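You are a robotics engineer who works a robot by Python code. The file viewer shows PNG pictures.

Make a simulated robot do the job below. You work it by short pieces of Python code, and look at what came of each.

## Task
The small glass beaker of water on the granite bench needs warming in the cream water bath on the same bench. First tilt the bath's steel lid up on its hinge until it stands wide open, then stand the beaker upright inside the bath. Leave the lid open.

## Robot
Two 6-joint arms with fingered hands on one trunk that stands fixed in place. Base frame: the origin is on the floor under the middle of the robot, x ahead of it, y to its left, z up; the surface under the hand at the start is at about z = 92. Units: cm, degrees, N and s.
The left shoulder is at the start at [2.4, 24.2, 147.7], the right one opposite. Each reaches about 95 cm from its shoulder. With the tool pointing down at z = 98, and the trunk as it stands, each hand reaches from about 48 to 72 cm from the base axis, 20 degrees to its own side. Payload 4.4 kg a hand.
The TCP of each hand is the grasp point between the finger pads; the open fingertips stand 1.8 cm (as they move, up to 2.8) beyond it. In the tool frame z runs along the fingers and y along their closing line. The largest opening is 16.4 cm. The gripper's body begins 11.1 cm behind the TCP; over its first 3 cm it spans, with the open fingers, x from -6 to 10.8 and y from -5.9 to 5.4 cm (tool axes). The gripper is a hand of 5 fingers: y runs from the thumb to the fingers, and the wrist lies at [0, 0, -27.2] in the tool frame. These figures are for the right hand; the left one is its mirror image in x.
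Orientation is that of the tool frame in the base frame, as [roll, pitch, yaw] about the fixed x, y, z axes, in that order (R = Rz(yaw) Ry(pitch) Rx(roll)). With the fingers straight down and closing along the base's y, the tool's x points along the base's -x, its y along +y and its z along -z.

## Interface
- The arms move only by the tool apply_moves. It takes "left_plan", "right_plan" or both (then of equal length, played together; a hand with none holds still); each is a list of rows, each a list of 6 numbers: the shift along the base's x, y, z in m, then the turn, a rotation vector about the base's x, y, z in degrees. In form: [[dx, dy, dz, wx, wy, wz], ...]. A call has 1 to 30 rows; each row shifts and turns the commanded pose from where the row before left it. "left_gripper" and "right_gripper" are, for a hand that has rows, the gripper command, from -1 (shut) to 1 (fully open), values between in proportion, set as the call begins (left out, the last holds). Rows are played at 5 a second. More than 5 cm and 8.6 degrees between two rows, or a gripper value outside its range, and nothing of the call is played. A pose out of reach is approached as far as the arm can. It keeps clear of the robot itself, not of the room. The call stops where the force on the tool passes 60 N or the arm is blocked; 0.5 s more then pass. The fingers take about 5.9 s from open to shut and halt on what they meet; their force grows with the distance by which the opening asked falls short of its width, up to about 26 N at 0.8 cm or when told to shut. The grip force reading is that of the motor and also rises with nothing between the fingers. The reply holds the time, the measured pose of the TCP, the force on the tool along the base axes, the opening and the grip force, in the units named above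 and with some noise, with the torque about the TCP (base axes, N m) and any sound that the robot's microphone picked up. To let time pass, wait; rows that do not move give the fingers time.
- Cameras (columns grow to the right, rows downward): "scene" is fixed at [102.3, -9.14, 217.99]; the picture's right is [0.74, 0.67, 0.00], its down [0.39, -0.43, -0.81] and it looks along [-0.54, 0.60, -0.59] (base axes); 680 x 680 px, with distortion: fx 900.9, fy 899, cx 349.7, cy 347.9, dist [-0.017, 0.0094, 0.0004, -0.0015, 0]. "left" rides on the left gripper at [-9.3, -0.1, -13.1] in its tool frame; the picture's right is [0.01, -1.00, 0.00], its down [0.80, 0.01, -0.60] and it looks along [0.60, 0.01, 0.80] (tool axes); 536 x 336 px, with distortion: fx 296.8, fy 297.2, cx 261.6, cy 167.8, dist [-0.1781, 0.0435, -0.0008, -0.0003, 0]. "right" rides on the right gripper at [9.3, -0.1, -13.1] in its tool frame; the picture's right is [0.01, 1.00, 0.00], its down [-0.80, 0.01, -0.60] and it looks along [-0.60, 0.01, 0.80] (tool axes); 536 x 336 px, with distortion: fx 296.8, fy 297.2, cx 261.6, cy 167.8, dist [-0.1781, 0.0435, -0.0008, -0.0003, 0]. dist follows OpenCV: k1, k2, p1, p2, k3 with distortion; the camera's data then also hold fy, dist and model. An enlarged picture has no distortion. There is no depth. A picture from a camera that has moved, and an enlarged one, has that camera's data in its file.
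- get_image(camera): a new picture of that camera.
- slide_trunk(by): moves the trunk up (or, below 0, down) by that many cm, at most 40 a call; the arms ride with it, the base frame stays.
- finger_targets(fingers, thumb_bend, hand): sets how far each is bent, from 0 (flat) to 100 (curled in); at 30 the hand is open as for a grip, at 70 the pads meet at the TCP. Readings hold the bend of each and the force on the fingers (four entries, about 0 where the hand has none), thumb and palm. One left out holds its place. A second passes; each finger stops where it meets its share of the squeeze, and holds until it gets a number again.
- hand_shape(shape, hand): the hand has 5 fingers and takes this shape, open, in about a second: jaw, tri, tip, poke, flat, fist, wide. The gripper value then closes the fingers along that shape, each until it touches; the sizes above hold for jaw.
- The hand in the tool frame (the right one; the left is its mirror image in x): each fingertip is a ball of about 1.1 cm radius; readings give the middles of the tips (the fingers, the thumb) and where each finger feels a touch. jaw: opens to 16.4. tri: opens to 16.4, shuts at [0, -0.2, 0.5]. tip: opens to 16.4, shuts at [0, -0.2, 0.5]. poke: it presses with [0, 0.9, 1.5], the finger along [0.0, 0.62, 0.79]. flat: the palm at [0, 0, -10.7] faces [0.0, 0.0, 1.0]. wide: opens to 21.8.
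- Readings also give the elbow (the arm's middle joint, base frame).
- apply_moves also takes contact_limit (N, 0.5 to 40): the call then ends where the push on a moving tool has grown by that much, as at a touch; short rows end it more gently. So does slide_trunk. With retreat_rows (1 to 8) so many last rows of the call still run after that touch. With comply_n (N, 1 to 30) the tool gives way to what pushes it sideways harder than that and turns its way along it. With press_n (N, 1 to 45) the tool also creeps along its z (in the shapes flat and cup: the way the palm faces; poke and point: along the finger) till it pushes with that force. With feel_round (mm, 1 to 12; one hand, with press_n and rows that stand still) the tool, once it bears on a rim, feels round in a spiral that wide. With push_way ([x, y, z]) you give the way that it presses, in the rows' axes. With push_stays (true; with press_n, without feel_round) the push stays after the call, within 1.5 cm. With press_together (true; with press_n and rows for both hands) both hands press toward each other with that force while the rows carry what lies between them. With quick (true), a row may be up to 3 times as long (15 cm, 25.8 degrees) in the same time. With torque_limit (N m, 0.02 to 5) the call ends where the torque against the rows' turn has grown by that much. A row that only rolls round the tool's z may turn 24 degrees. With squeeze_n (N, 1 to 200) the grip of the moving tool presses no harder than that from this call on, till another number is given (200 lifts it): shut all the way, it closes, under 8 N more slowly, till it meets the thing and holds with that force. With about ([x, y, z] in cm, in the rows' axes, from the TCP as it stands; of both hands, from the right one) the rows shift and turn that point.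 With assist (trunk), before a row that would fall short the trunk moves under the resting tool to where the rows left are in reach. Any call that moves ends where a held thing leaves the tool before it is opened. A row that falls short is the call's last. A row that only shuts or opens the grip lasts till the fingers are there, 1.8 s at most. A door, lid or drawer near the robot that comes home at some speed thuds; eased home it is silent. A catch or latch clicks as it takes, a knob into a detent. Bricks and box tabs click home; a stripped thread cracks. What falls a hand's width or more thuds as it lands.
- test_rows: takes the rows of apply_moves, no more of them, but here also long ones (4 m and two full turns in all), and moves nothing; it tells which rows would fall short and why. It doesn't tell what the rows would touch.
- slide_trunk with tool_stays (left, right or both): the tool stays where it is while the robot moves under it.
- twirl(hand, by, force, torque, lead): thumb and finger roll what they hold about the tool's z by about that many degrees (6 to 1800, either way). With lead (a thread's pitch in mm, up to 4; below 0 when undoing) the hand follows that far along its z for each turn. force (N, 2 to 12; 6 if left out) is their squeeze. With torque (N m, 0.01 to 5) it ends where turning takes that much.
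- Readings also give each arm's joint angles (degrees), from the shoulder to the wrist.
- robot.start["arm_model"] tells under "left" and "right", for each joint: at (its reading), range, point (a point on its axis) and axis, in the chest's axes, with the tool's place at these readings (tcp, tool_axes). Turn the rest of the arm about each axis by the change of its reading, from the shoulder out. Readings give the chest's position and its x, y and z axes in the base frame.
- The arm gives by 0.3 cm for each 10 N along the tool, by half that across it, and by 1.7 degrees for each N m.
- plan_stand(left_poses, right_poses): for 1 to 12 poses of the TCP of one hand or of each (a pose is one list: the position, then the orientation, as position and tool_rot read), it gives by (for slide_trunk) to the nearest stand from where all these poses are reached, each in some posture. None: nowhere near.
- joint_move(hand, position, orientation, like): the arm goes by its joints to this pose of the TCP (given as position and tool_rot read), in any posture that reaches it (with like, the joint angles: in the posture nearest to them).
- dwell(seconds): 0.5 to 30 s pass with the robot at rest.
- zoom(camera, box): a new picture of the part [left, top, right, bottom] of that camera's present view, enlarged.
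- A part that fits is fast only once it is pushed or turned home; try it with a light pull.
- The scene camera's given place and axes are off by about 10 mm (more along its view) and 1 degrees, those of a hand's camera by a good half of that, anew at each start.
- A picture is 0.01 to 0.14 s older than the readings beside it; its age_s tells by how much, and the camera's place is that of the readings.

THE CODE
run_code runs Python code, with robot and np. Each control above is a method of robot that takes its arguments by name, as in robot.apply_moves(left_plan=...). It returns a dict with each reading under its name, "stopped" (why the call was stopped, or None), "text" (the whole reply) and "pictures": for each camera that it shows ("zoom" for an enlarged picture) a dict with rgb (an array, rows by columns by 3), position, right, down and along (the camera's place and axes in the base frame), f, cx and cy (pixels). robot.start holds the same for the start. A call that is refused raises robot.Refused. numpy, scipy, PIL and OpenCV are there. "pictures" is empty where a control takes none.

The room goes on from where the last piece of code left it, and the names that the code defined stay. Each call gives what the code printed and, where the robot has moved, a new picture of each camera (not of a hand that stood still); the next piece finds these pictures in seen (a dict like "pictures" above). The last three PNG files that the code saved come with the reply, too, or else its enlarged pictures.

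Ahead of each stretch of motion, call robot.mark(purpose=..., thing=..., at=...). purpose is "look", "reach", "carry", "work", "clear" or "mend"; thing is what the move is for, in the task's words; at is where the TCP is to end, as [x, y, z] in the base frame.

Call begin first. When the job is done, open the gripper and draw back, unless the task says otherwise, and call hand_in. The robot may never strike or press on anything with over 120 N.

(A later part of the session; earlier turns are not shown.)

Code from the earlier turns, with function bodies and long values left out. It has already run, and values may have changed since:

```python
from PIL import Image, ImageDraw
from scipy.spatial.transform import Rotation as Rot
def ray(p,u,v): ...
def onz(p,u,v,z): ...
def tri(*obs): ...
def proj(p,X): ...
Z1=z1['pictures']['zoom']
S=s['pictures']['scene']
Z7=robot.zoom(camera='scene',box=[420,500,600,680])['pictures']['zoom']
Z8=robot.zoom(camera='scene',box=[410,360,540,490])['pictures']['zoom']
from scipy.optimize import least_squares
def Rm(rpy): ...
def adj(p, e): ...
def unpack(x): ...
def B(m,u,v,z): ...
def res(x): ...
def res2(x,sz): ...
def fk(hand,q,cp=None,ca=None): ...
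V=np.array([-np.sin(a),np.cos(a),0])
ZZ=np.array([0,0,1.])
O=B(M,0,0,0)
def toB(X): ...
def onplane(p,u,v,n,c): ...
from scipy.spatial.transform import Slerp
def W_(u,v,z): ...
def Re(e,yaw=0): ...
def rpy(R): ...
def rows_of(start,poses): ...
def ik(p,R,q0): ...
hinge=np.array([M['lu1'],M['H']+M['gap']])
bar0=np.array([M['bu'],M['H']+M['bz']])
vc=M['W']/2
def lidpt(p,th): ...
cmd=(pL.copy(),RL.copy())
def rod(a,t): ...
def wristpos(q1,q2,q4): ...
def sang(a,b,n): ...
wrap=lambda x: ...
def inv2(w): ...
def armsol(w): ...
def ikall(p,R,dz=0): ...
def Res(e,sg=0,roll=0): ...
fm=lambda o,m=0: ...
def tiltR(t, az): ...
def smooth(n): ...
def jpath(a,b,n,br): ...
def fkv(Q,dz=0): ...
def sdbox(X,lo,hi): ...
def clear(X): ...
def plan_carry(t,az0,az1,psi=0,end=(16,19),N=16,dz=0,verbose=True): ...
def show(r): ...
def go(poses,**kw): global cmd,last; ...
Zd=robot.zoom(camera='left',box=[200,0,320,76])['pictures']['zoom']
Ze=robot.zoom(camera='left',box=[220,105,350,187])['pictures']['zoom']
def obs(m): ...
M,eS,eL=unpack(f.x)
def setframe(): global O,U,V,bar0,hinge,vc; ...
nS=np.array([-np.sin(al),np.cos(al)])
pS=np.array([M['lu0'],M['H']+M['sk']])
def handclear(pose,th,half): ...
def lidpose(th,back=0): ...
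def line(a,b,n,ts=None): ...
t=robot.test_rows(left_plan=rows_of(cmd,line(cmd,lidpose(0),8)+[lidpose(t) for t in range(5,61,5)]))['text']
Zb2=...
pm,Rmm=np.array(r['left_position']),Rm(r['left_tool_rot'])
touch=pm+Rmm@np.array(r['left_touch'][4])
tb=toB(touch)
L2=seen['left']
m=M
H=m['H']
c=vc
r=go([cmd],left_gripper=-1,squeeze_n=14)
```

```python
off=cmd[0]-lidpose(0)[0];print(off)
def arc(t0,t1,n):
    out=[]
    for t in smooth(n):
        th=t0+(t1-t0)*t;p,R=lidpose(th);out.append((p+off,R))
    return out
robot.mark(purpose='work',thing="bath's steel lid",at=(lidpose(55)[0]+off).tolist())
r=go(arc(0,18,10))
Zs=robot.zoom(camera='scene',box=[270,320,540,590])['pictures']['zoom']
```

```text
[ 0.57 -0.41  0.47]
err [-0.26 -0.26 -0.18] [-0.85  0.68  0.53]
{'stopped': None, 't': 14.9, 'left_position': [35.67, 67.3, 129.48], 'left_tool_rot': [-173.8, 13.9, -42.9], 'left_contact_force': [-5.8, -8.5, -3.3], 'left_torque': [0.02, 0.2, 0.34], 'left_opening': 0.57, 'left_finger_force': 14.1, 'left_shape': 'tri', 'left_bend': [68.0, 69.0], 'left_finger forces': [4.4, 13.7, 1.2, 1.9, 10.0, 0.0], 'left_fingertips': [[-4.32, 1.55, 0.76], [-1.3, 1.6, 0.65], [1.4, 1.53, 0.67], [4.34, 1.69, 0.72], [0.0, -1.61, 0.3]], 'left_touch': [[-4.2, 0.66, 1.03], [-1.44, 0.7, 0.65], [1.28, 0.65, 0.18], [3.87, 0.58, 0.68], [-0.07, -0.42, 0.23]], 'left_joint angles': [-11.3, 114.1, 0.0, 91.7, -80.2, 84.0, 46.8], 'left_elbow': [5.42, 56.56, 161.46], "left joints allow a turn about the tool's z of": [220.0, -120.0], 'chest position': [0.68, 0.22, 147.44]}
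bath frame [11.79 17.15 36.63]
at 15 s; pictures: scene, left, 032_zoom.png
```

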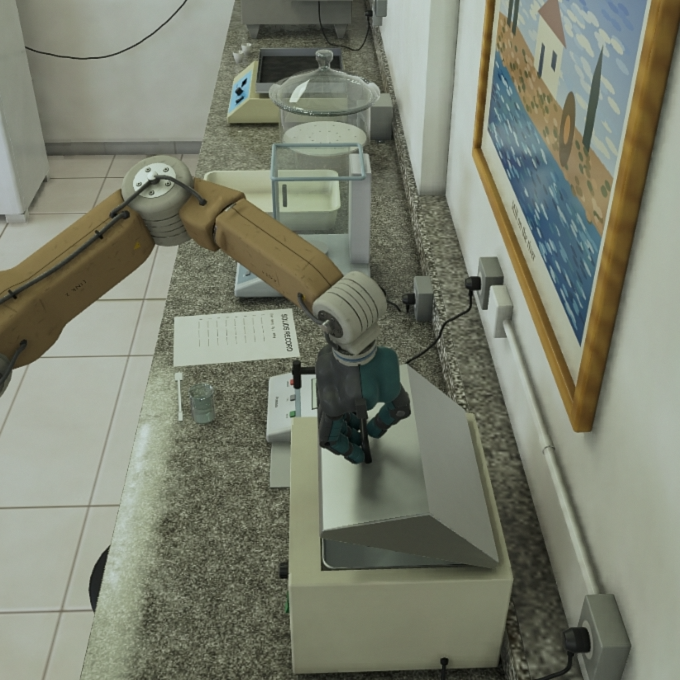

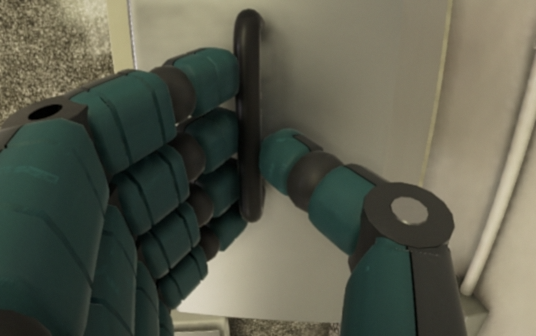

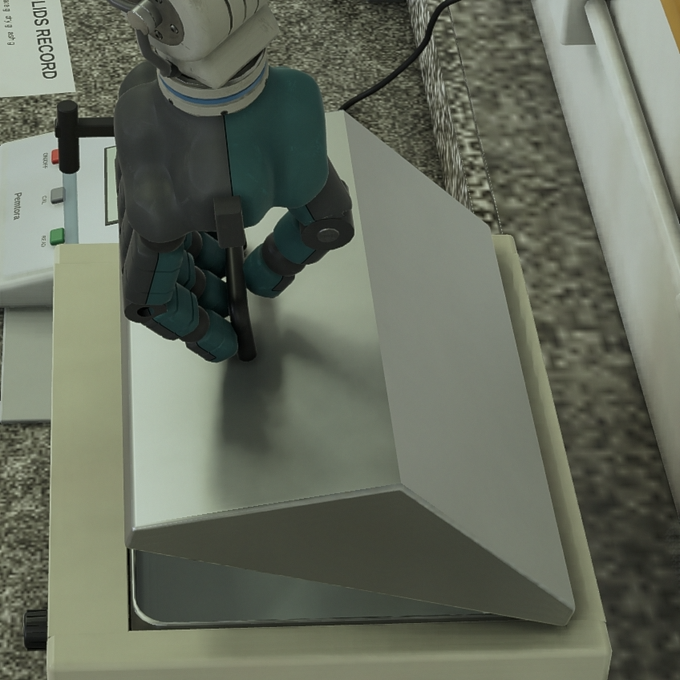

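```python
def lidfit(p,pts,free=True):
    q=adj(p,eS);H=M['H']
    C=dict(ft=(M['lu0'],H+M['sk']),fb=(M['lu0'],H+M['gap']),r=(M['ru'],H+M['rh']),bt=(M['lu1'],H+M['sk']),bb=(M['lu1'],H+M['gap']))
    def rr(x):
        h=x[1:] if free else hinge;out=[]
        for n,side,u,v in pts:
            b=lidpt(np.array(C[n])-h+hinge,x[0])-hinge+h
            out+=list(proj(q,W_(b[0],M['lv'] if side=='n' else M['W']-M['lv'],b[1]))[0]-[u,v])
        return np.r_[out,(x[1:]-hinge)*.05]
    f=least_squares(rr,np.r_[30,hinge]);return f.x,f.fun
pts=[('ft','n',133,528),('fb','n',127,545),('r','n',401,485),('bt','n',573,609),('bb','n',567,626),('r','f',344,111),('bt','f',492,228)]
print(hinge,lidfit(Zs,pts),lidfit(Zs,pts,False))
A=[toB(onplane(adj(p,eS),u,v,V,M['lv']))[[0,2]] for p,u,v in [(Z1,154,551),(Z1,156,568),(Z1,381,462),(Z7,287,234),(Z7,285,260)]]
Bq=[toB(onplane(adj(Zs,eS),u,v,V,M['lv']))[[0,2]] for n,sd_,u,v in pts[:5]]
print(np.c_[A,Bq])
ff=least_squares(lambda x:np.concatenate([lidpt(a-x[1:]+hinge,x[0])-hinge+x[1:]-b for a,b in zip(A,Bq)]),np.r_[18,hinge]);print(ff.x,ff.fun)
pm,Rmm=np.array(r['left_position']),Rm(r['left_tool_rot'])
b=lidpt(bar0-ff.x[1:]+hinge,ff.x[0])-hinge+ff.x[1:];print(Rmm.T@(W_(b[0],17.2,b[1])-pm))
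```

```text
[30.51 22.2 ] (array([17.06, 30.29, 22.52]), array([ 0.41,  0.11, -1.8 ,  2.57,  1.94, -0.62,  2.79,  0.23, -2.09,
        1.32,  0.71, -2.67, -2.28, -0.84, -0.01,  0.02])) (array([16.76, 30.51, 22.2 ]), array([ 1.39,  1.12, -0.67,  3.59,  2.63, -0.59,  4.51, -0.44, -0.24,
        0.69,  1.27, -2.64, -0.87, -1.46,  0.  ,  0.  ]))
[[ 3.68 23.8   5.13 31.62]
 [ 3.77 22.25  4.78 30.25]
 [17.05 31.02 20.02 34.48]
 [30.48 23.73 30.72 23.74]
 [30.56 22.19 30.52 22.26]]
[17.04 30.61 22.77] [ 0.03  0.02  0.02 -0.12  0.05  0.14  0.04 -0.02 -0.13 -0.03]
[0.02 0.2  0.28]
at 15 s; pictures: none, as the robot has not moved
```

```python
hinge=np.array([30.5,22.65])
off=cmd[0]-lidpose(17)[0];print(off,toB(O+off))
def arc(t0,t1,n,deeper=0):
    out=[]
    for t in smooth(n):
        th=t0+(t1-t0)*t;p,R=lidpose(th);out.append((p+off+R[:,2]*deeper*min(1,t*2.5),R))
    return out
pa=arc(17,50,15,.25)
t=robot.test_rows(left_plan=rows_of(cmd,pa))['text'];print(t)
if t.startswith('every row'):
    r=go(pa)
    Zs2=robot.zoom(camera='scene',box=[280,290,580,590])['pictures']['zoom']
```

```text
[ 0.84 -0.15  0.77] [ 0.49 -0.7   0.77]
every row is in reach
left fingertips at the last pose, as now bent (base frame): [[38.7, 76.9, 137.0], [40.7, 74.8, 137.0], [42.8, 72.9, 137.0], [44.8, 70.8, 137.1], [43.9, 76.0, 138.0]]
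err [-0.41 -0.37  0.01] [-1.6   0.48 -1.07]
{'stopped': None, 't': 18.1, 'left_position': [42.97, 74.57, 137.7], 'left_tool_rot': [-170.8, -0.8, -46.0], 'left_contact_force': [-2.0, -8.7, -2.9], 'left_torque': [-0.4, 0.06, -0.52], 'left_opening': 0.67, 'left_finger_force': 13.8, 'left_shape': 'tri', 'left_bend': [68.0, 68.0], 'left_finger forces': [0.9, 0.8, 0.8, 18.5, 11.8, 0.1], 'left_fingertips': [[-4.32, 1.55, 0.76], [-1.3, 1.6, 0.65], [1.35, 1.55, 0.74], [4.34, 1.69, 0.72], [-0.1, -1.73, 0.3]], 'left_touch': [[-4.29, 0.59, 0.31], [-1.44, 0.65, 0.32], [1.45, 0.64, 0.34], [3.66, 1.42, 1.61], [0.0, -0.51, 0.14]], 'left_joint angles': [-38.8, 133.9, 0.0, 55.6, -33.1, 71.6, 8.3], 'left_elbow': [12.93, 51.1, 167.22], "left joints allow a turn about the tool's z of": [180.0, -160.0], 'chest position': [0.82, 0.16, 147.47]}
bath frame [22.09 17.12 44.85]
at 18 s; pictures: scene, left, 036_zoom.png
```

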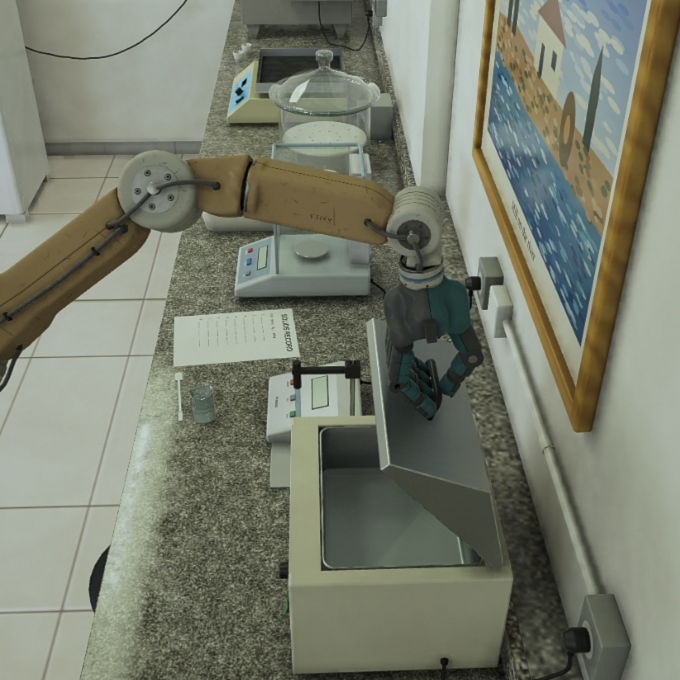

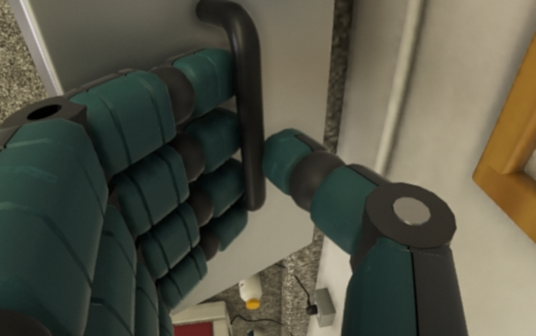

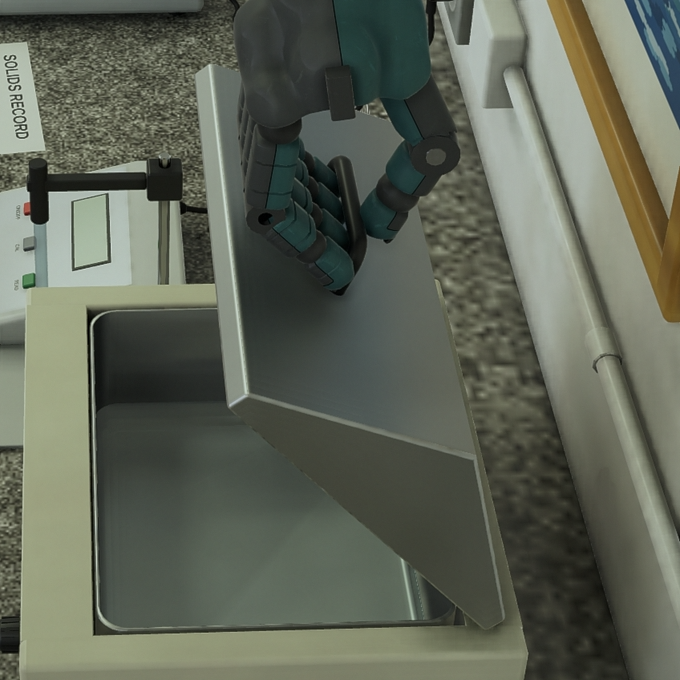

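```python
pts=[('ft','n',247,395),('fb','n',229,405),('r','n',475,458),('bt','n',504,620),('ft','f',212,64)]
x,e=lidfit(Zs2,pts,False);print(x,e,lidfit(Zs2,pts));th1=x[0]
pm,Rmm=np.array(r['left_position']),Rm(r['left_tool_rot'])
for n,(u,v,vv) in dict(tip=(378,220,17.1),nail=(388,243,17.1),dip=(418,200,16.6),kn=(435,157,15.4),knback=(459,157,15.6),base=(432,80,15.8),palm=(432,30,14),fk=(265,218,11.6),ftip=(335,272,12.8)).items():
    print(n,Rmm.T@(onplane(adj(Zs2,eS),u,v,V,vv)-pm))
q=adj(Zs2,eS)
for n,(u,v) in dict(a=(87,306),b=(93,634),c=(467,626),d=(99,600),e=(150,628)).items(): print(n,toB(onplane(q,u,v,ZZ,M['H'])))
print('water line',toB(onplane(q,160,402,V,M['W']-3.9)))
edge0=np.array([M['lu0'],M['H']+M['gap']])
print([lidpt(edge0,t) for t in (th1,60,75,85)],[lidpt([M['ru'],M['H']+M['rh']],t) for t in (70,75,80)])
Zi=robot.zoom(camera='scene',box=[305,410,475,580])['pictures']['zoom']
im=Zi['rgb'].astype(float);Image.fromarray(np.clip((im-40)*2.8,0,255).astype(np.uint8)).save('inside.png')
```

```text
[50.06 30.5  22.65] [ 0.81 -2.05 -3.02  1.58  2.51 -1.79 -0.92 -0.82 -1.13 -1.67  0.    0.  ] (array([50.16, 30.39, 22.6 ]), array([ 1.36, -1.13, -2.49,  2.46,  2.76, -0.63, -1.09,  0.25, -0.68,
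       -0.82, -0.01, -0.  ]))
tip [-0.02 -1.63  0.82]
nail [-0.06 -2.11  2.87]
dip [ 0.47 -4.31 -0.74]
kn [ 1.72 -5.56 -4.91]
knback [ 1.48 -7.07 -4.47]
base [  1.41  -5.85 -10.53]
palm [  3.29  -5.98 -15.38]
fk [ 5.7   5.42 -5.06]
ftip [4.33 1.62 1.07]
a [ 4.81 35.25 21.8 ]
b [ 4.76  2.57 21.8 ]
c [29.36  2.33 21.8 ]
d [ 5.21  5.43 21.8 ]
e [ 8.51  2.93 21.8 ]
water line [10.52 33.68 12.79]
[array([12.88, 42.99]), array([16.65, 45.73]), array([23.1 , 48.52]), array([27.7 , 49.41])] [array([33.76, 38.15]), array([35.1 , 37.81]), array([36.4 , 37.35])]
at 18 s; pictures: inside.png
```

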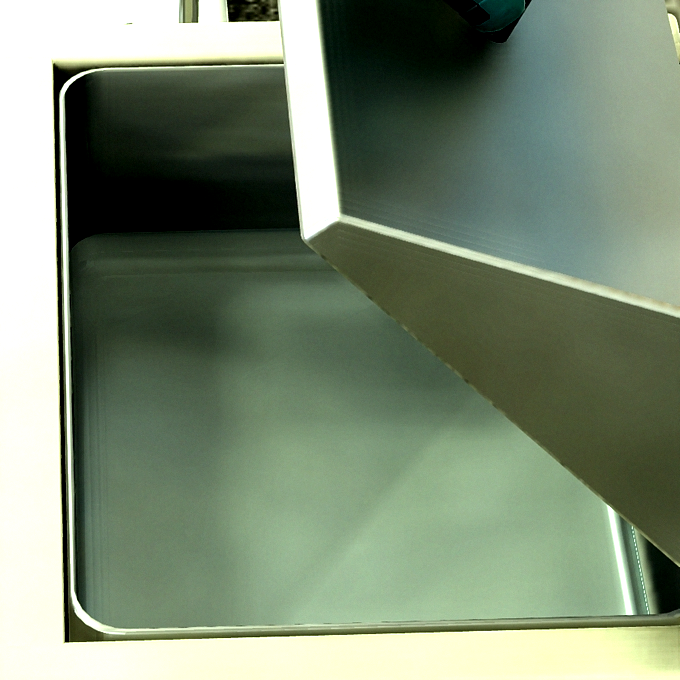

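```python
robot.mark(purpose='clear',thing="bath's steel lid",at=W_(21,17,50).tolist())
r=go([cmd],left_gripper=-0.76)
Zs3=robot.zoom(camera='scene',box=[280,290,580,590])['pictures']['zoom']
```

```text
err [-0.3  -0.52 -0.17] [-2.58  0.94 -2.19]
{'stopped': None, 't': 20.7, 'left_position': [43.08, 74.42, 137.52], 'left_tool_rot': [-171.8, -1.2, -47.1], 'left_contact_force': [0.0, 0.3, 0.1], 'left_mean force': [-1.07, 0.79, -0.25], 'left_torque': [0.02, 0.01, 0.01], 'left_opening': 1.82, 'left_finger_force': 0.1, 'left_shape': 'tri', 'left_bend': [65.0, 66.0], 'left_finger forces': [0.0, 0.1, 0.1, 0.1, 0.0, 0.0], 'left_fingertips': [[-4.26, 2.18, 0.7], [-1.39, 2.08, 0.73], [1.44, 2.1, 0.73], [4.28, 2.12, 0.7], [0.07, -2.44, 0.41]], 'left_joint angles': [-40.5, 134.8, 0.0, 54.2, -30.5, 72.5, 6.2], 'left_elbow': [13.62, 51.18, 167.27], 'left hand out of reach, approached as far as the arm can': "row 1 (row 1: the arm can't take that pose from this posture; short by 0.0 cm and 3.0 degrees)", "left joints allow a turn about the tool's z of": [170.0, -160.0], 'chest position': [0.99, 0.45, 147.62]}
bath frame [22.06 16.94 44.67]
at 21 s; pictures: scene, left, 040_zoom.png
```

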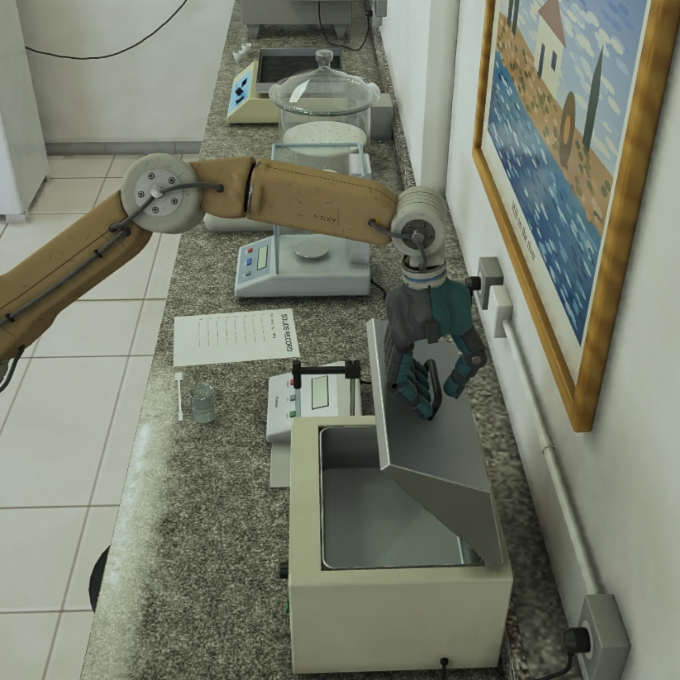

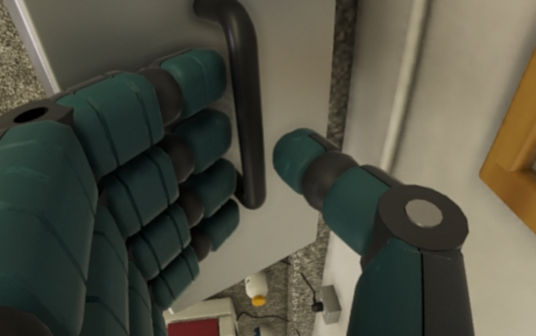

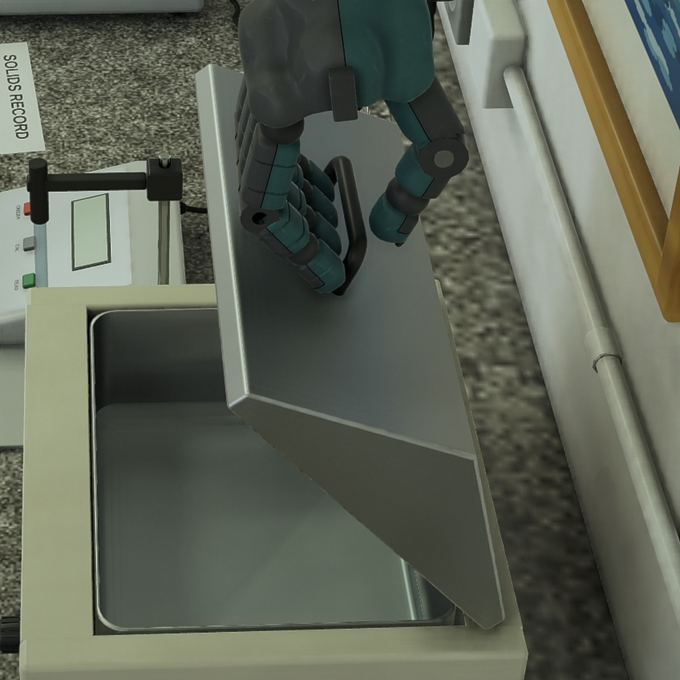

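```python
import re,ast
def aim():
    t=robot.test_rows(left_plan=[[0,0,0,0,0,0]])['text']
    T=np.array(ast.literal_eval(re.search(r'\(base frame\): (\[\[.*\]\])',t).group(1)));F=np.array(last['left_fingertips'])
    R=Rot.align_vectors(T-T.mean(0),F-F.mean(0))[0].as_matrix();return T.mean(0)-R@F.mean(0),R,t
pa_,Ra_,t=aim();print(t);print(pa_,rpy(Ra_),cmd[0],rpy(cmd[1]))
from scipy.interpolate import CubicSpline,PchipInterpolator
def spline(keys,n,w=.25):
    P=np.array([k[0] for k in keys]);R0_=keys[0][1];rv=np.array([Rot.from_matrix(k[1]@R0_.T).as_rotvec(degrees=True) for k in keys])
    X=np.c_[P,rv*w];d=np.r_[0,np.cumsum(np.linalg.norm(np.diff(X,axis=0),axis=1))]
    Y=CubicSpline(d,X,bc_type='natural')(smooth(n)*d[-1])
    return [(y[:3],Rot.from_rotvec(y[3:]/w,degrees=True).as_matrix()@R0_) for y in Y]
cpt=np.array([0,-5.3,-1.2])
def pushpose(th,gap=0):
    e=np.interp(th,[50,80],[64,60]);sg=np.interp(th,[50,80],[19,10]);R=Res(e,sg,180);b=lidpt(edge0,th)
    return W_(b[0]-gap,9.5,b[1])-R@cpt,R
keys_=[cmd,(W_(20.5,16.5,49),Res(76,2,180)),(W_(13,13,50),Res(70,12,180)),(W_(7,10.5,47.8),Res(65,18,180)),pushpose(50,2.5)]
pb=spline(keys_,16)
def lidclear(pose,th,half=.9):
    p,R=pose
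    pts=np.array([[x,half+1.1,.9] for x in(-4.3,4.3)]+[[0,-half-1.3,.9],[0,-half-3.3,-.8],[0,-half*.6-5.4,-4.9],[4.3,half+3.1,-1.2],[4.3,half*.6+5.3,-5]]);rad=np.array([1.2,1.2,1.4,1.4,1.6,1.2,1.3])
    X=toB(p+pts@R.T);L=np.array([lidpt(x[[0,2]],-th) for x in X])
    poly=np.array([[M['lu1'],22.2],[M['lu0'],22.2],[M['lu0'],23.85],[M['ru'],31]]);d=[]
    for a,b in zip(poly[:-1],poly[1:]):
        t=np.clip((L-a)@(b-a)/((b-a)@(b-a)),0,1);d.append(np.linalg.norm(L-a-t[:,None]*(b-a),axis=1))
    d.append(np.linalg.norm(L-bar0-[0,.25],axis=1)-.65)
    return np.min(d,0)-rad
for P_ in pb: print(toB(P_[0]),lidclear(P_,50).min().round(1),ikall(*P_).get('up+',[0])[0])
for th in (50,60,70,80): print(th,toB(pushpose(th)[0]),lidclear(pushpose(th),th),fm(ikall(*pushpose(th))))
print(robot.test_rows(left_plan=rows_of(cmd,pb+[pushpose(t) for t in range(50,81,5)]))['text'])
```

```text
every row is in reach
left fingertips at the last pose, as now bent (base frame): [[38.4, 76.6, 136.9], [40.4, 74.5, 137.0], [42.3, 72.5, 137.0], [44.2, 70.3, 137.1], [44.5, 76.5, 138.0]]
[ 42.73  74.86 138.03] [-170.96   -1.26  -47.15] [ 43.38  74.94 137.69] [-169.33    0.    -44.94]
[22.55 17.08 45.07] -0.2 [-43.06 136.59   0.    53.46 -29.68  69.7    8.42]
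[22.13 16.99 46.15] 0.1 [-38.49 135.37   0.    56.01 -34.32  70.06  11.09]
[21.32 16.79 47.88] 1.2 [-30.66 133.23   0.    60.46 -42.39  71.22  16.03]
[20.08 16.33 49.38] 2.5 [-21.43 130.51   0.    66.66 -52.44  73.33  22.96]
[18.45 15.59 50.14] 3.5 [-12.44 127.35   0.    74.16 -62.89  76.57  31.18]
[16.51 14.65 50.34] 3.2 [ -4.25 123.73   0.    82.2  -72.67  81.25  39.72]
[14.37 13.63 50.18] 2.9 [  2.94 119.64   0.    90.2  -81.13  87.23  47.85]
[12.13 12.62 49.87] 3.5 [ 10.29 113.97   0.    97.86 -89.1   95.36  55.16]
[ 9.96 11.71 49.45] 4.3 0
[ 8.09 10.95 48.72] 4.6 0
[ 6.77 10.4  47.47] 4.6 0
[ 6.09 10.09 45.63] 3.9 0
[ 5.91  9.94 43.35] 3.2 [  3.94 115.16   0.   118.88 -95.59  93.38  78.25]
[ 5.98  9.9  41.19] 2.1 [ -2.38 119.47   0.   119.49 -94.87  86.03  80.65]
[ 6.07  9.89 39.9 ] 2.0 [ -6.05 121.89   0.   119.65 -94.62  81.79  82.01]
[ 6.09  9.89 39.63] 2.0 [ -6.83 122.42   0.   119.66 -94.57  80.88  82.3 ]
50 [ 8.59  9.89 39.63] [ 6.13  6.7   2.09 -0.24  1.64  8.21 10.06] up+[-14, 130, 114, -90, 71, 79] | up-[-14, 130, 114, 90, -71, -101] | dn+[14, 90, 116, -115, 112, 71] | dn-[14, 90, 116, 65, -112, -109]
60 [12.48  9.83 42.27] [ 6.13  6.24  1.79 -0.28  1.92  8.15 10.11] up+[-13, 129, 107, -88, 70, 72] | up-[-13, 129, 107, 92, -70, -108] | dn+[17, 91, 109, -115, 108, 64] | dn-[17, 91, 109, 65, -108, -116]
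70 [16.78  9.77 44.21] [ 5.86  5.57  1.36 -0.37  2.06  7.85 10.17] up+[-16, 133, 98, -83, 63, 64] | up-[-16, 133, 98, 97, -63, -116] | dn+[22, 88, 101, -119, 107, 56] | dn-[22, 88, 101, 61, -107, -124]
80 [21.38  9.71 45.4 ] [ 5.21  4.7   0.81 -0.5   2.1   7.29 10.2 ] up+[-24, 137, 88, -73, 54, 54] | up-[-24, 137, 88, 107, -54, -126] | dn+[28, 84, 92, -125, 105, 47] | dn-[28, 84, 92, 55, -105, -133]
left hand would fall short: row 8, 9, 10, 11, 12, 13, 14 (row 8: the arm can't take that pose from this posture; short by 1.2 cm and 2.0 degrees; another posture of the arm reaches the last pose; with assist the robot looks for a place from which the rows are in reach)
left fingertips at the last pose, as now bent (base frame): [[42.8, 70.6, 137.6], [44.9, 68.7, 137.2], [46.9, 66.8, 136.8], [49.0, 64.9, 136.3], [48.7, 70.4, 139.3]]
at 21 s; pictures: scene
```

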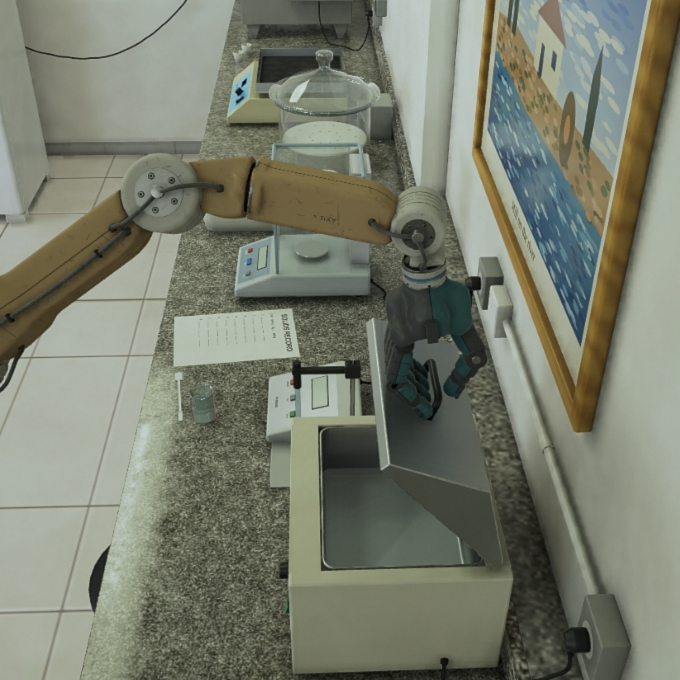

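```python
def sync():
    global cmd;cmd=(np.array(last['left_position']),Rm(last['left_tool_rot']))
sync()
def pushpose(th,gap=0):
    e=np.interp(th,[50,80],[64,60]);sg=np.interp(th,[50,80],[22,12]);R=Res(e,sg,180);b=lidpt(edge0,th)
    return W_(b[0]-gap,9.5,b[1])-R@cpt,R
keys_=[cmd,(W_(20.6,16.3,48.3),Res(79,3,180)),(W_(13,12.5,49.6),Res(71,16,180)),(W_(7.5,10.3,47),Res(66,22,180)),pushpose(50,2.0)]
pb=spline(keys_,16)
for P_ in pb: print(toB(P_[0]),lidclear(P_,50).min().round(1),ikall(*P_).get('up+',[0])[0])
t=robot.test_rows(left_plan=rows_of(cmd,pb+[pushpose(t) for t in range(50,81,5)]))['text'];print(t)
if t.startswith('every row'):
    robot.mark(purpose='reach',thing="bath's steel lid",at=pushpose(50)[0].tolist())
    r=go(pb)
    Zs4=robot.zoom(camera='scene',box=[250,290,550,590])['pictures']['zoom']
```

```text
[22.   16.91 44.89] -0.0 [-46.38 137.49   0.    50.12 -24.69  72.76   3.63]
[21.7  16.8  45.89] -0.1 [-42.76 137.05   0.    52.33 -28.83  72.83   6.75]
[21.08 16.53 47.5 ] 0.7 [-36.69 136.35   0.    56.35 -35.89  73.18  12.3 ]
[20.03 16.01 48.91] 1.9 [-29.32 135.31   0.    62.5  -44.8   73.68  19.7 ]
[18.56 15.25 49.69] 3.0 [-21.99 133.95   0.    70.15 -54.13  74.62  28.1 ]
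[16.79 14.33 49.98] 2.8 [-15.58 132.53   0.    78.3  -62.7   76.32  36.74]
[14.8  13.34 49.88] 2.3 [-10.6  131.4    0.    86.29 -69.7   78.47  45.04]
[12.72 12.38 49.55] 2.7 [ -7.19 130.89   0.    93.71 -74.79  80.52  52.74]
[10.67 11.51 49.03] 3.4 [ -5.23 131.13   0.   100.28 -78.11  81.93  59.77]
[ 8.85 10.8  48.23] 3.8 [ -4.69 132.03   0.   105.82 -80.12  82.22  65.99]
[ 7.5 10.3 47. ] 3.7 [ -5.41 133.05   0.   110.19 -81.59  81.3   71.26]
[ 6.76 10.02 45.26] 3.1 [ -7.21 133.63   0.   113.31 -83.24  79.37  75.48]
[ 6.5   9.93 43.11] 2.5 [ -9.91 133.81   0.   115.42 -85.25  76.65  78.94]
[ 6.51  9.93 41.1 ] 1.6 [-12.84 134.02   0.   116.61 -87.1   73.71  81.56]
[ 6.57  9.95 39.9 ] 1.5 [-14.78 134.32   0.   117.12 -88.15  71.75  83.02]
[ 6.58  9.95 39.65] 1.5 [-15.21 134.41   0.   117.21 -88.36  71.3   83.34]
every row is in reach
left fingertips at the last pose, as now bent (base frame): [[42.9, 71.0, 137.9], [45.2, 69.2, 137.3], [47.3, 67.5, 136.8], [49.5, 65.7, 136.3], [48.9, 70.9, 139.6]]
err [0.1  0.41 0.25] [0.11 0.07 0.18]
{'stopped': None, 't': 24.3, 'left_position': [37.19, 58.94, 132.75], 'left_tool_rot': [-152.2, 19.8, -34.7], 'left_contact_force': [-0.3, -0.6, -0.4], 'left_torque': [-0.01, -0.05, 0.0], 'left_opening': 1.87, 'left_finger_force': 0.1, 'left_shape': 'tri', 'left_bend': [65.0, 66.0], 'left_finger forces': [0.1, 0.1, 0.0, 0.1, 0.0, 0.1], 'left_fingertips': [[-4.26, 2.18, 0.7], [-1.39, 2.08, 0.73], [1.44, 2.1, 0.73], [4.28, 2.12, 0.7], [0.07, -2.44, 0.41]], 'left_joint angles': [-10.1, 128.2, 0.0, 118.8, -91.9, 78.3, 83.2], 'left_elbow': [7.08, 52.18, 168.89], "left joints allow a turn about the tool's z of": [250.0, -90.0], 'chest position': [0.87, 0.26, 147.41]}
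bath frame [ 6.94 10.17 39.9 ]
at 24 s; pictures: scene, left, 047_zoom.png
```

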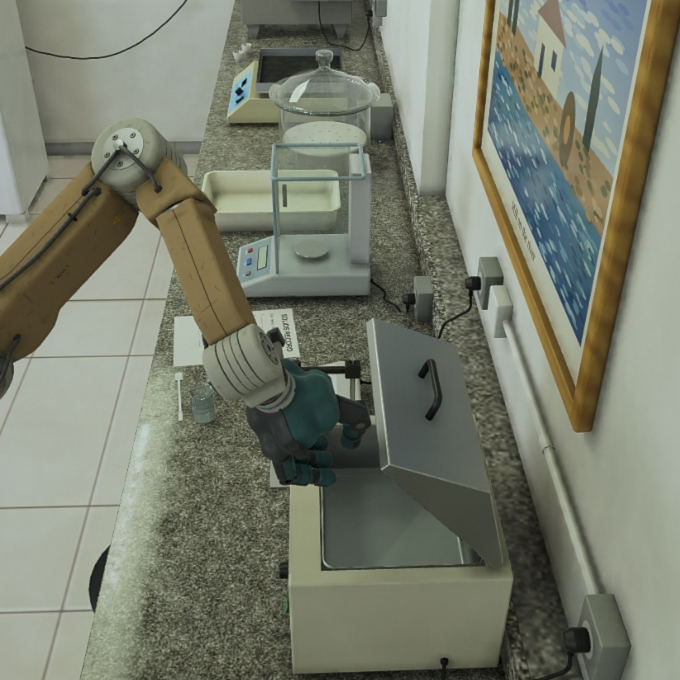

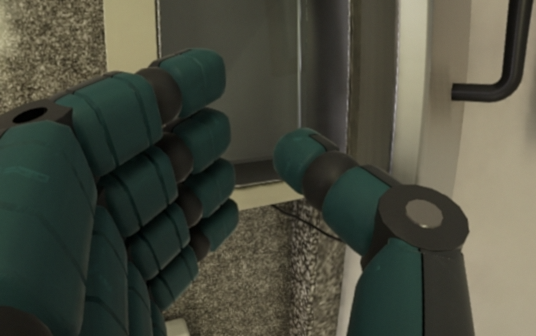

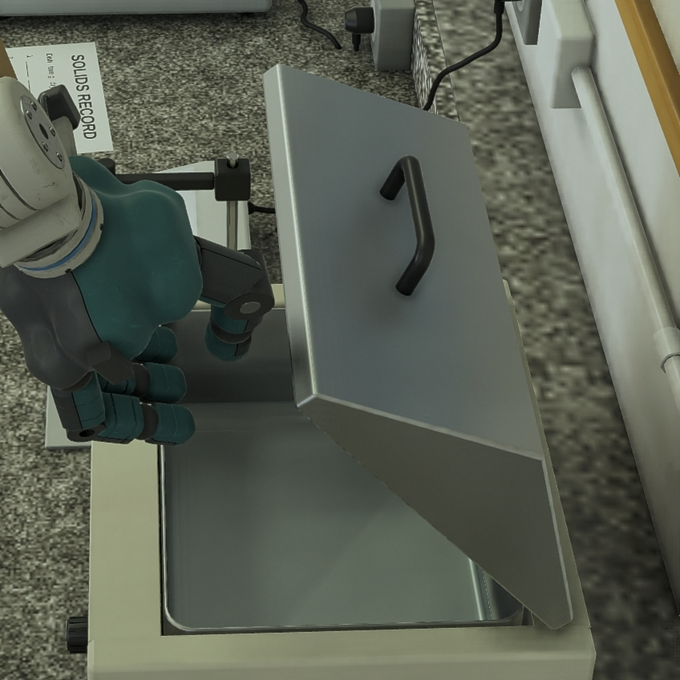

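```python
L3=seen['left']
Zn=robot.zoom(camera='left',box=[150,0,420,230])['pictures']['zoom']
pc=[pushpose(50,1.0)]+[pushpose(t) for t in np.arange(50,86,2.5)]
t=robot.test_rows(left_plan=rows_of(cmd,pc))['text'];print(t)
if t.startswith('every row'):
    robot.mark(purpose='work',thing="bath's steel lid",at=pushpose(76)[0].tolist())
    r=go(pc,contact_limit=12)
    Zs5=robot.zoom(camera='scene',box=[280,290,580,590])['pictures']['zoom']
```

```text
every row is in reach
left fingertips at the last pose, as now bent (base frame): [[44.6, 72.7, 138.2], [46.8, 70.9, 137.7], [49.0, 69.1, 137.2], [51.2, 67.4, 136.7], [50.6, 72.6, 140.0]]
err [0.04 0.57 0.33] [ 0.26  0.08 -0.25]
{'stopped': None, 't': 32.2, 'left_position': [49.37, 71.07, 138.93], 'left_tool_rot': [-149.3, 10.6, -39.1], 'left_contact_force': [-2.4, -3.9, -0.3], 'left_torque': [0.1, -0.05, -0.05], 'left_opening': 1.96, 'left_finger_force': 0.0, 'left_shape': 'tri', 'left_bend': [65.0, 65.0], 'left_finger forces': [0.1, 0.0, 0.1, 0.1, 3.5, 0.1], 'left_fingertips': [[-4.26, 2.18, 0.7], [-1.39, 2.08, 0.73], [1.44, 2.1, 0.73], [4.28, 2.12, 0.7], [-0.05, -2.38, 0.24]], 'left_touch': [None, None, None, None, [0.19, -5.15, -1.17]], 'left_joint angles': [-28.3, 140.4, 0.0, 82.2, -68.1, 53.5, 50.1], 'left_elbow': [13.03, 47.93, 171.71], "left joints allow a turn about the tool's z of": [220.0, -120.0], 'chest position': [0.92, 0.22, 147.41]}
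bath frame [24.13 10.12 46.08]
at 32 s; pictures: scene, left, 049_zoom.png, 052_zoom.png
```

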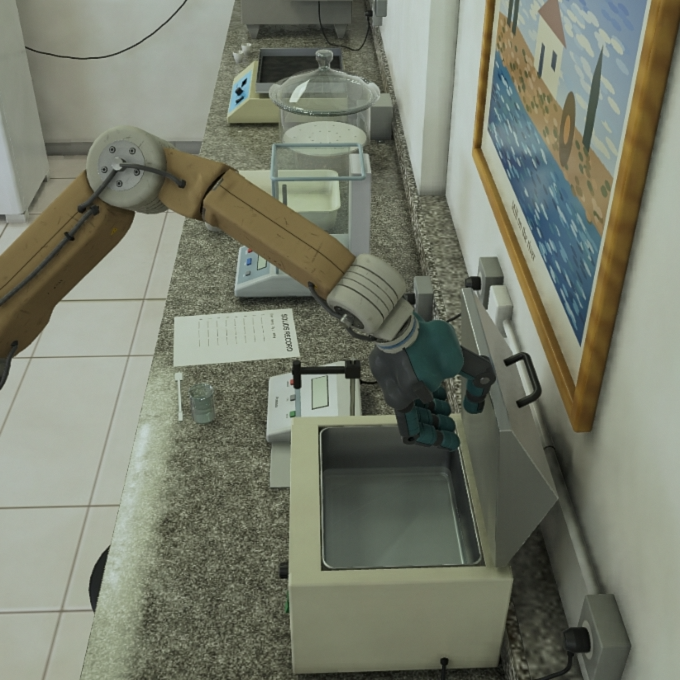

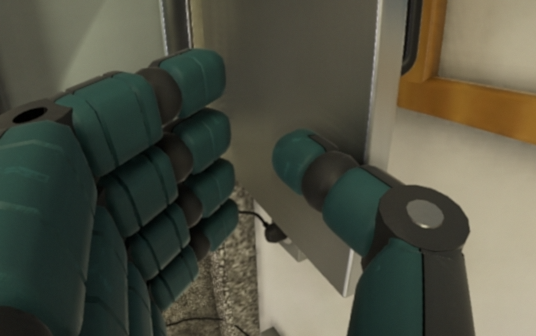

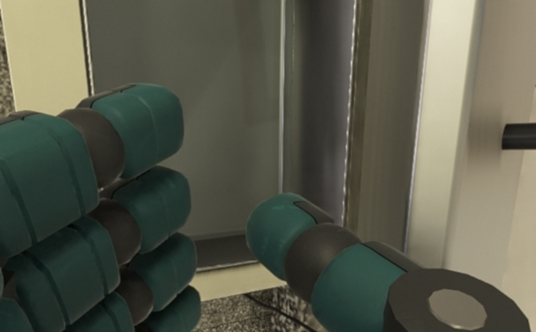

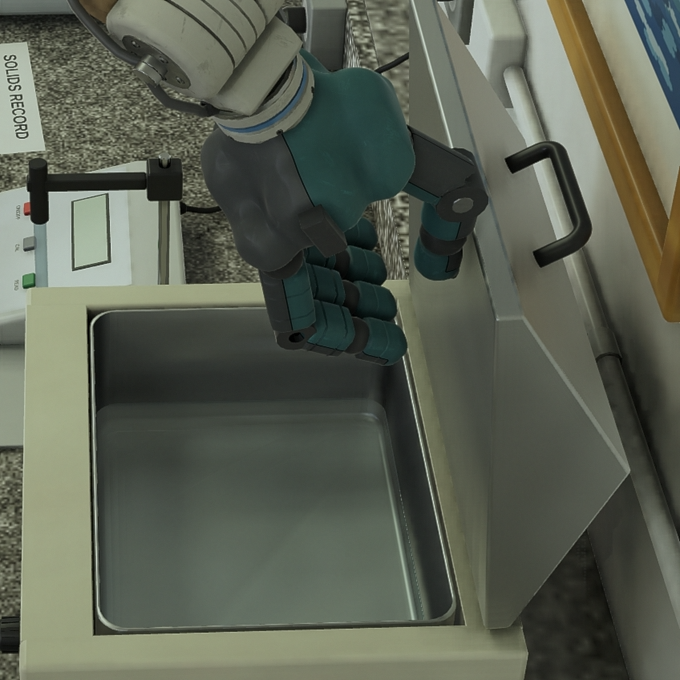

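```python
L4=seen['left']
print(lidfit(Zs5,[('ft','n',523,316),('fb','n',495,320),('r','n',629,471),('bt','n',507,627)],False))
for z in (0,8): print('wall foot',toB(onplane(adj(Z7,eS),424,3,ZZ,z)),toB(onplane(adj(Z8,eS),432,3,ZZ,z)))
X,e=tri((adj(S,eS),576,432),(adj(L4,eL),398,103));print('picture corner',toB(X),e)
X,e=tri((adj(S,eS),577,640),(adj(L4,eL),275,234));print('plug',toB(X),e)
for t in (86,90,95,100,105,110): print(t,lidpt([M['ru'],M['H']+M['rh']],t),lidpt(bar0,t),lidpt(edge0,t),fm(ikall(*pushpose(t))))
```

```text
(array([85.96, 30.5 , 22.65]), array([-0.27, -0.49, -0.8 , -2.29,  1.69,  0.69, -0.94, -0.95,  0.  ,
        0.  ]))
wall foot [46.15 36.54  0.  ] [46.09 82.1   0.  ]
wall foot [43.54 28.81  8.  ] [43.48 71.49  8.  ]
picture corner [41.78 10.03 41.29] [0.11, 0.11]
plug [ 38.41 -13.59  25.3 ] [0.13, 0.13]
86 [37.91 36.65] [36.46 45.15] [28.17 49.46] up+[-33, 144, 79, -62, 51, 48] | up-[-33, 144, 79, 118, -51, -132] | dn+[36, 76, 84, -136, 109, 39] | dn-[36, 76, 84, 44, -109, -141]
90 [38.87 36.1 ] [38.02 44.68] [30.05 49.56] up+[-39, 146, 73, -55, 49, 42] | up-[-39, 146, 73, 125, -49, -138] | dn+[39, 74, 79, -141, 109, 35] | dn-[39, 74, 79, 39, -109, -145]
95 [40.01 35.32] [39.91 43.94] [32.39 49.49] dn+[44, 71, 72, -146, 107, 30] | dn-[44, 71, 72, 34, -107, -150]
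100 [41.07 34.44] [41.73 43.04] [34.73 49.23] dn+[48, 68, 65, -151, 104, 25] | dn-[48, 68, 65, 29, -104, -155]
105 [42.06 33.48] [43.46 41.98] [37.03 48.76] dn+[52, 66, 57, -156, 100, 21] | dn-[52, 66, 57, 24, -100, -159]
110 [42.96 32.43] [45.1  40.78] [39.28 48.09] dn+[58, 63, 48, -160, 95, 17] | dn-[58, 63, 48, 20, -95, -163]
at 32 s; pictures: none, as the robot has not moved
```

```python
def pushpose(th,gap=0):
    e=np.interp(th,[50,80],[64,60]);sg=np.interp(th,[50,80,85,94],[22,12,12,5]);R=Res(e,sg,180);b=lidpt(edge0,th)
    return W_(b[0]-gap,9.5,b[1])-R@cpt,R
pc=[pushpose(t) for t in np.linspace(86.5,93.5,6)]
t=robot.test_rows(left_plan=rows_of(cmd,pc))['text'];print(t)
if t.startswith('every row'):
    robot.mark(purpose='work',thing="bath's steel lid",at=pc[-1][0].tolist())
    r=go(pc,contact_limit=5)
    Zs6=robot.zoom(camera='scene',box=[300,280,600,580])['pictures']['zoom']
```

```text
every row is in reach
left fingertips at the last pose, as now bent (base frame): [[47.7, 75.6, 137.9], [49.8, 73.6, 137.6], [51.9, 71.7, 137.4], [54.0, 69.8, 137.2], [53.5, 75.3, 140.1]]
err [-2.08 -1.46  0.15] [3.17 2.59 2.26]
{'stopped': "stopped in row 3 (left hand): the force on the tool changed by as much as was asked; the commanded pose now lies on the row's line, as far along as the tool got", 't': 33.5, 'left_position': [50.17, 71.78, 138.85], 'left_tool_rot': [-149.2, 8.7, -39.9], 'left_contact_force': [-2.7, -1.4, -0.1], 'left_torque': [0.05, -0.09, 0.01], 'left_opening': 1.9, 'left_finger_force': 0.1, 'left_shape': 'tri', 'left_bend': [65.0, 65.0], 'left_finger forces': [0.0, 0.0, 0.0, 0.1, 2.8, 0.1], 'left_fingertips': [[-4.26, 2.18, 0.7], [-1.39, 2.08, 0.73], [1.44, 2.1, 0.73], [4.28, 2.12, 0.7], [0.03, -2.38, 0.29]], 'left_touch': [None, None, None, None, [0.08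, -5.29, -1.2]], 'left_joint angles': [-29.9, 140.4, 0.0, 79.4, -64.5, 51.4, 46.5], 'left_elbow': [13.09, 47.94, 171.45], "left joints allow a turn about the tool's z of": [210.0, -120.0], 'chest position': [0.89, 0.24, 147.41]}
bath frame [25.2  10.06 46.  ]
at 34 s; pictures: scene, left, 056_zoom.png
```

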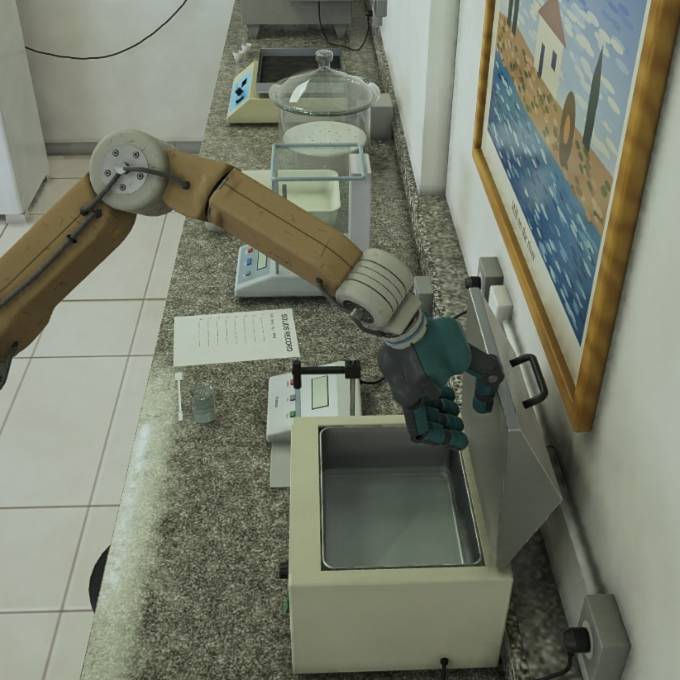

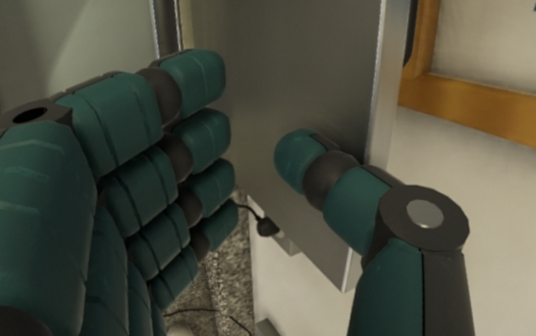

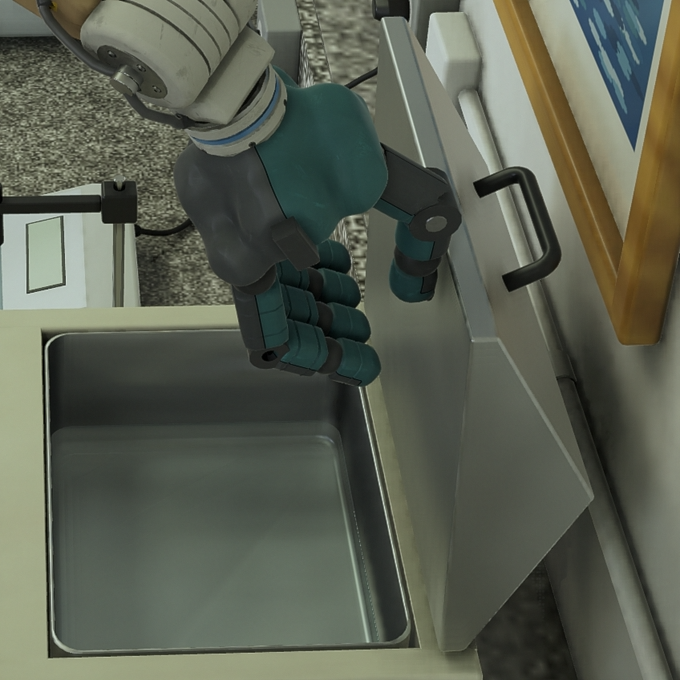

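```python
print(lidfit(Zs6,[('ft','n',499,337),('fb','n',471,340),('r','n',593,497),('ft','f',405,16)],False))
o2=cmd[0]-pushpose(87.3)[0];print(o2)
end=(pushpose(93.5)[0]+o2,pushpose(93.5)[1])
pc=line(cmd,end,6,np.arange(1,7)/6)
t=robot.test_rows(left_plan=rows_of(cmd,pc))['text'];print(t)
if t.startswith('every row'):
    r=go(pc,contact_limit=12)
    Zs7=robot.zoom(camera='scene',box=[300,280,600,580])['pictures']['zoom']
```

```text
(array([88.62, 30.5 , 22.65]), array([ 0.05,  0.55, -0.39, -1.26,  1.93,  1.16, -0.97,  0.02,  0.  ,
        0.  ]))
[0.05 0.54 0.17]
every row is in reach
left fingertips at the last pose, as now bent (base frame): [[47.7, 75.6, 137.9], [49.9, 73.6, 137.6], [51.9, 71.7, 137.4], [54.1, 69.8, 137.2], [53.6, 75.3, 140.0]]
err [-1.73 -1.91  0.19] [2.36 1.02 1.03]
{'stopped': "stopped in row 4 (left hand): the force on the tool changed by as much as was asked; the commanded pose now lies on the row's line, as far along as the tool got", 't': 34.8, 'left_position': [50.57, 71.86, 139.06], 'left_tool_rot': [-148.8, 7.0, -41.1], 'left_contact_force': [-7.9, -9.6, 0.5], 'left_torque': [0.32, -0.32, -0.08], 'left_opening': 1.78, 'left_finger_force': 0.0, 'left_shape': 'tri', 'left_bend': [65.0, 66.0], 'left_finger forces': [0.0, 0.0, 0.0, 0.0, 12.7, 0.0], 'left_fingertips': [[-4.26, 2.18, 0.7], [-1.39, 2.08, 0.73], [1.44, 2.1, 0.73], [4.28, 2.12, 0.7], [0.03, -2.13, 0.4]], 'left_touch': [None, None, None, None, [0.19, -5.04, -1.21]], 'left_joint angles': [-29.9, 139.4, 0.0, 78.7, -63.5, 49.5, 44.6], 'left_elbow': [12.67, 48.38, 170.84], "left joints allow a turn about the tool's z of": [210.0, -130.0], 'chest position': [0.61, 0.03, 147.48]}
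bath frame [25.54  9.83 46.21]
at 35 s; pictures: scene, left, 060_zoom.png
```

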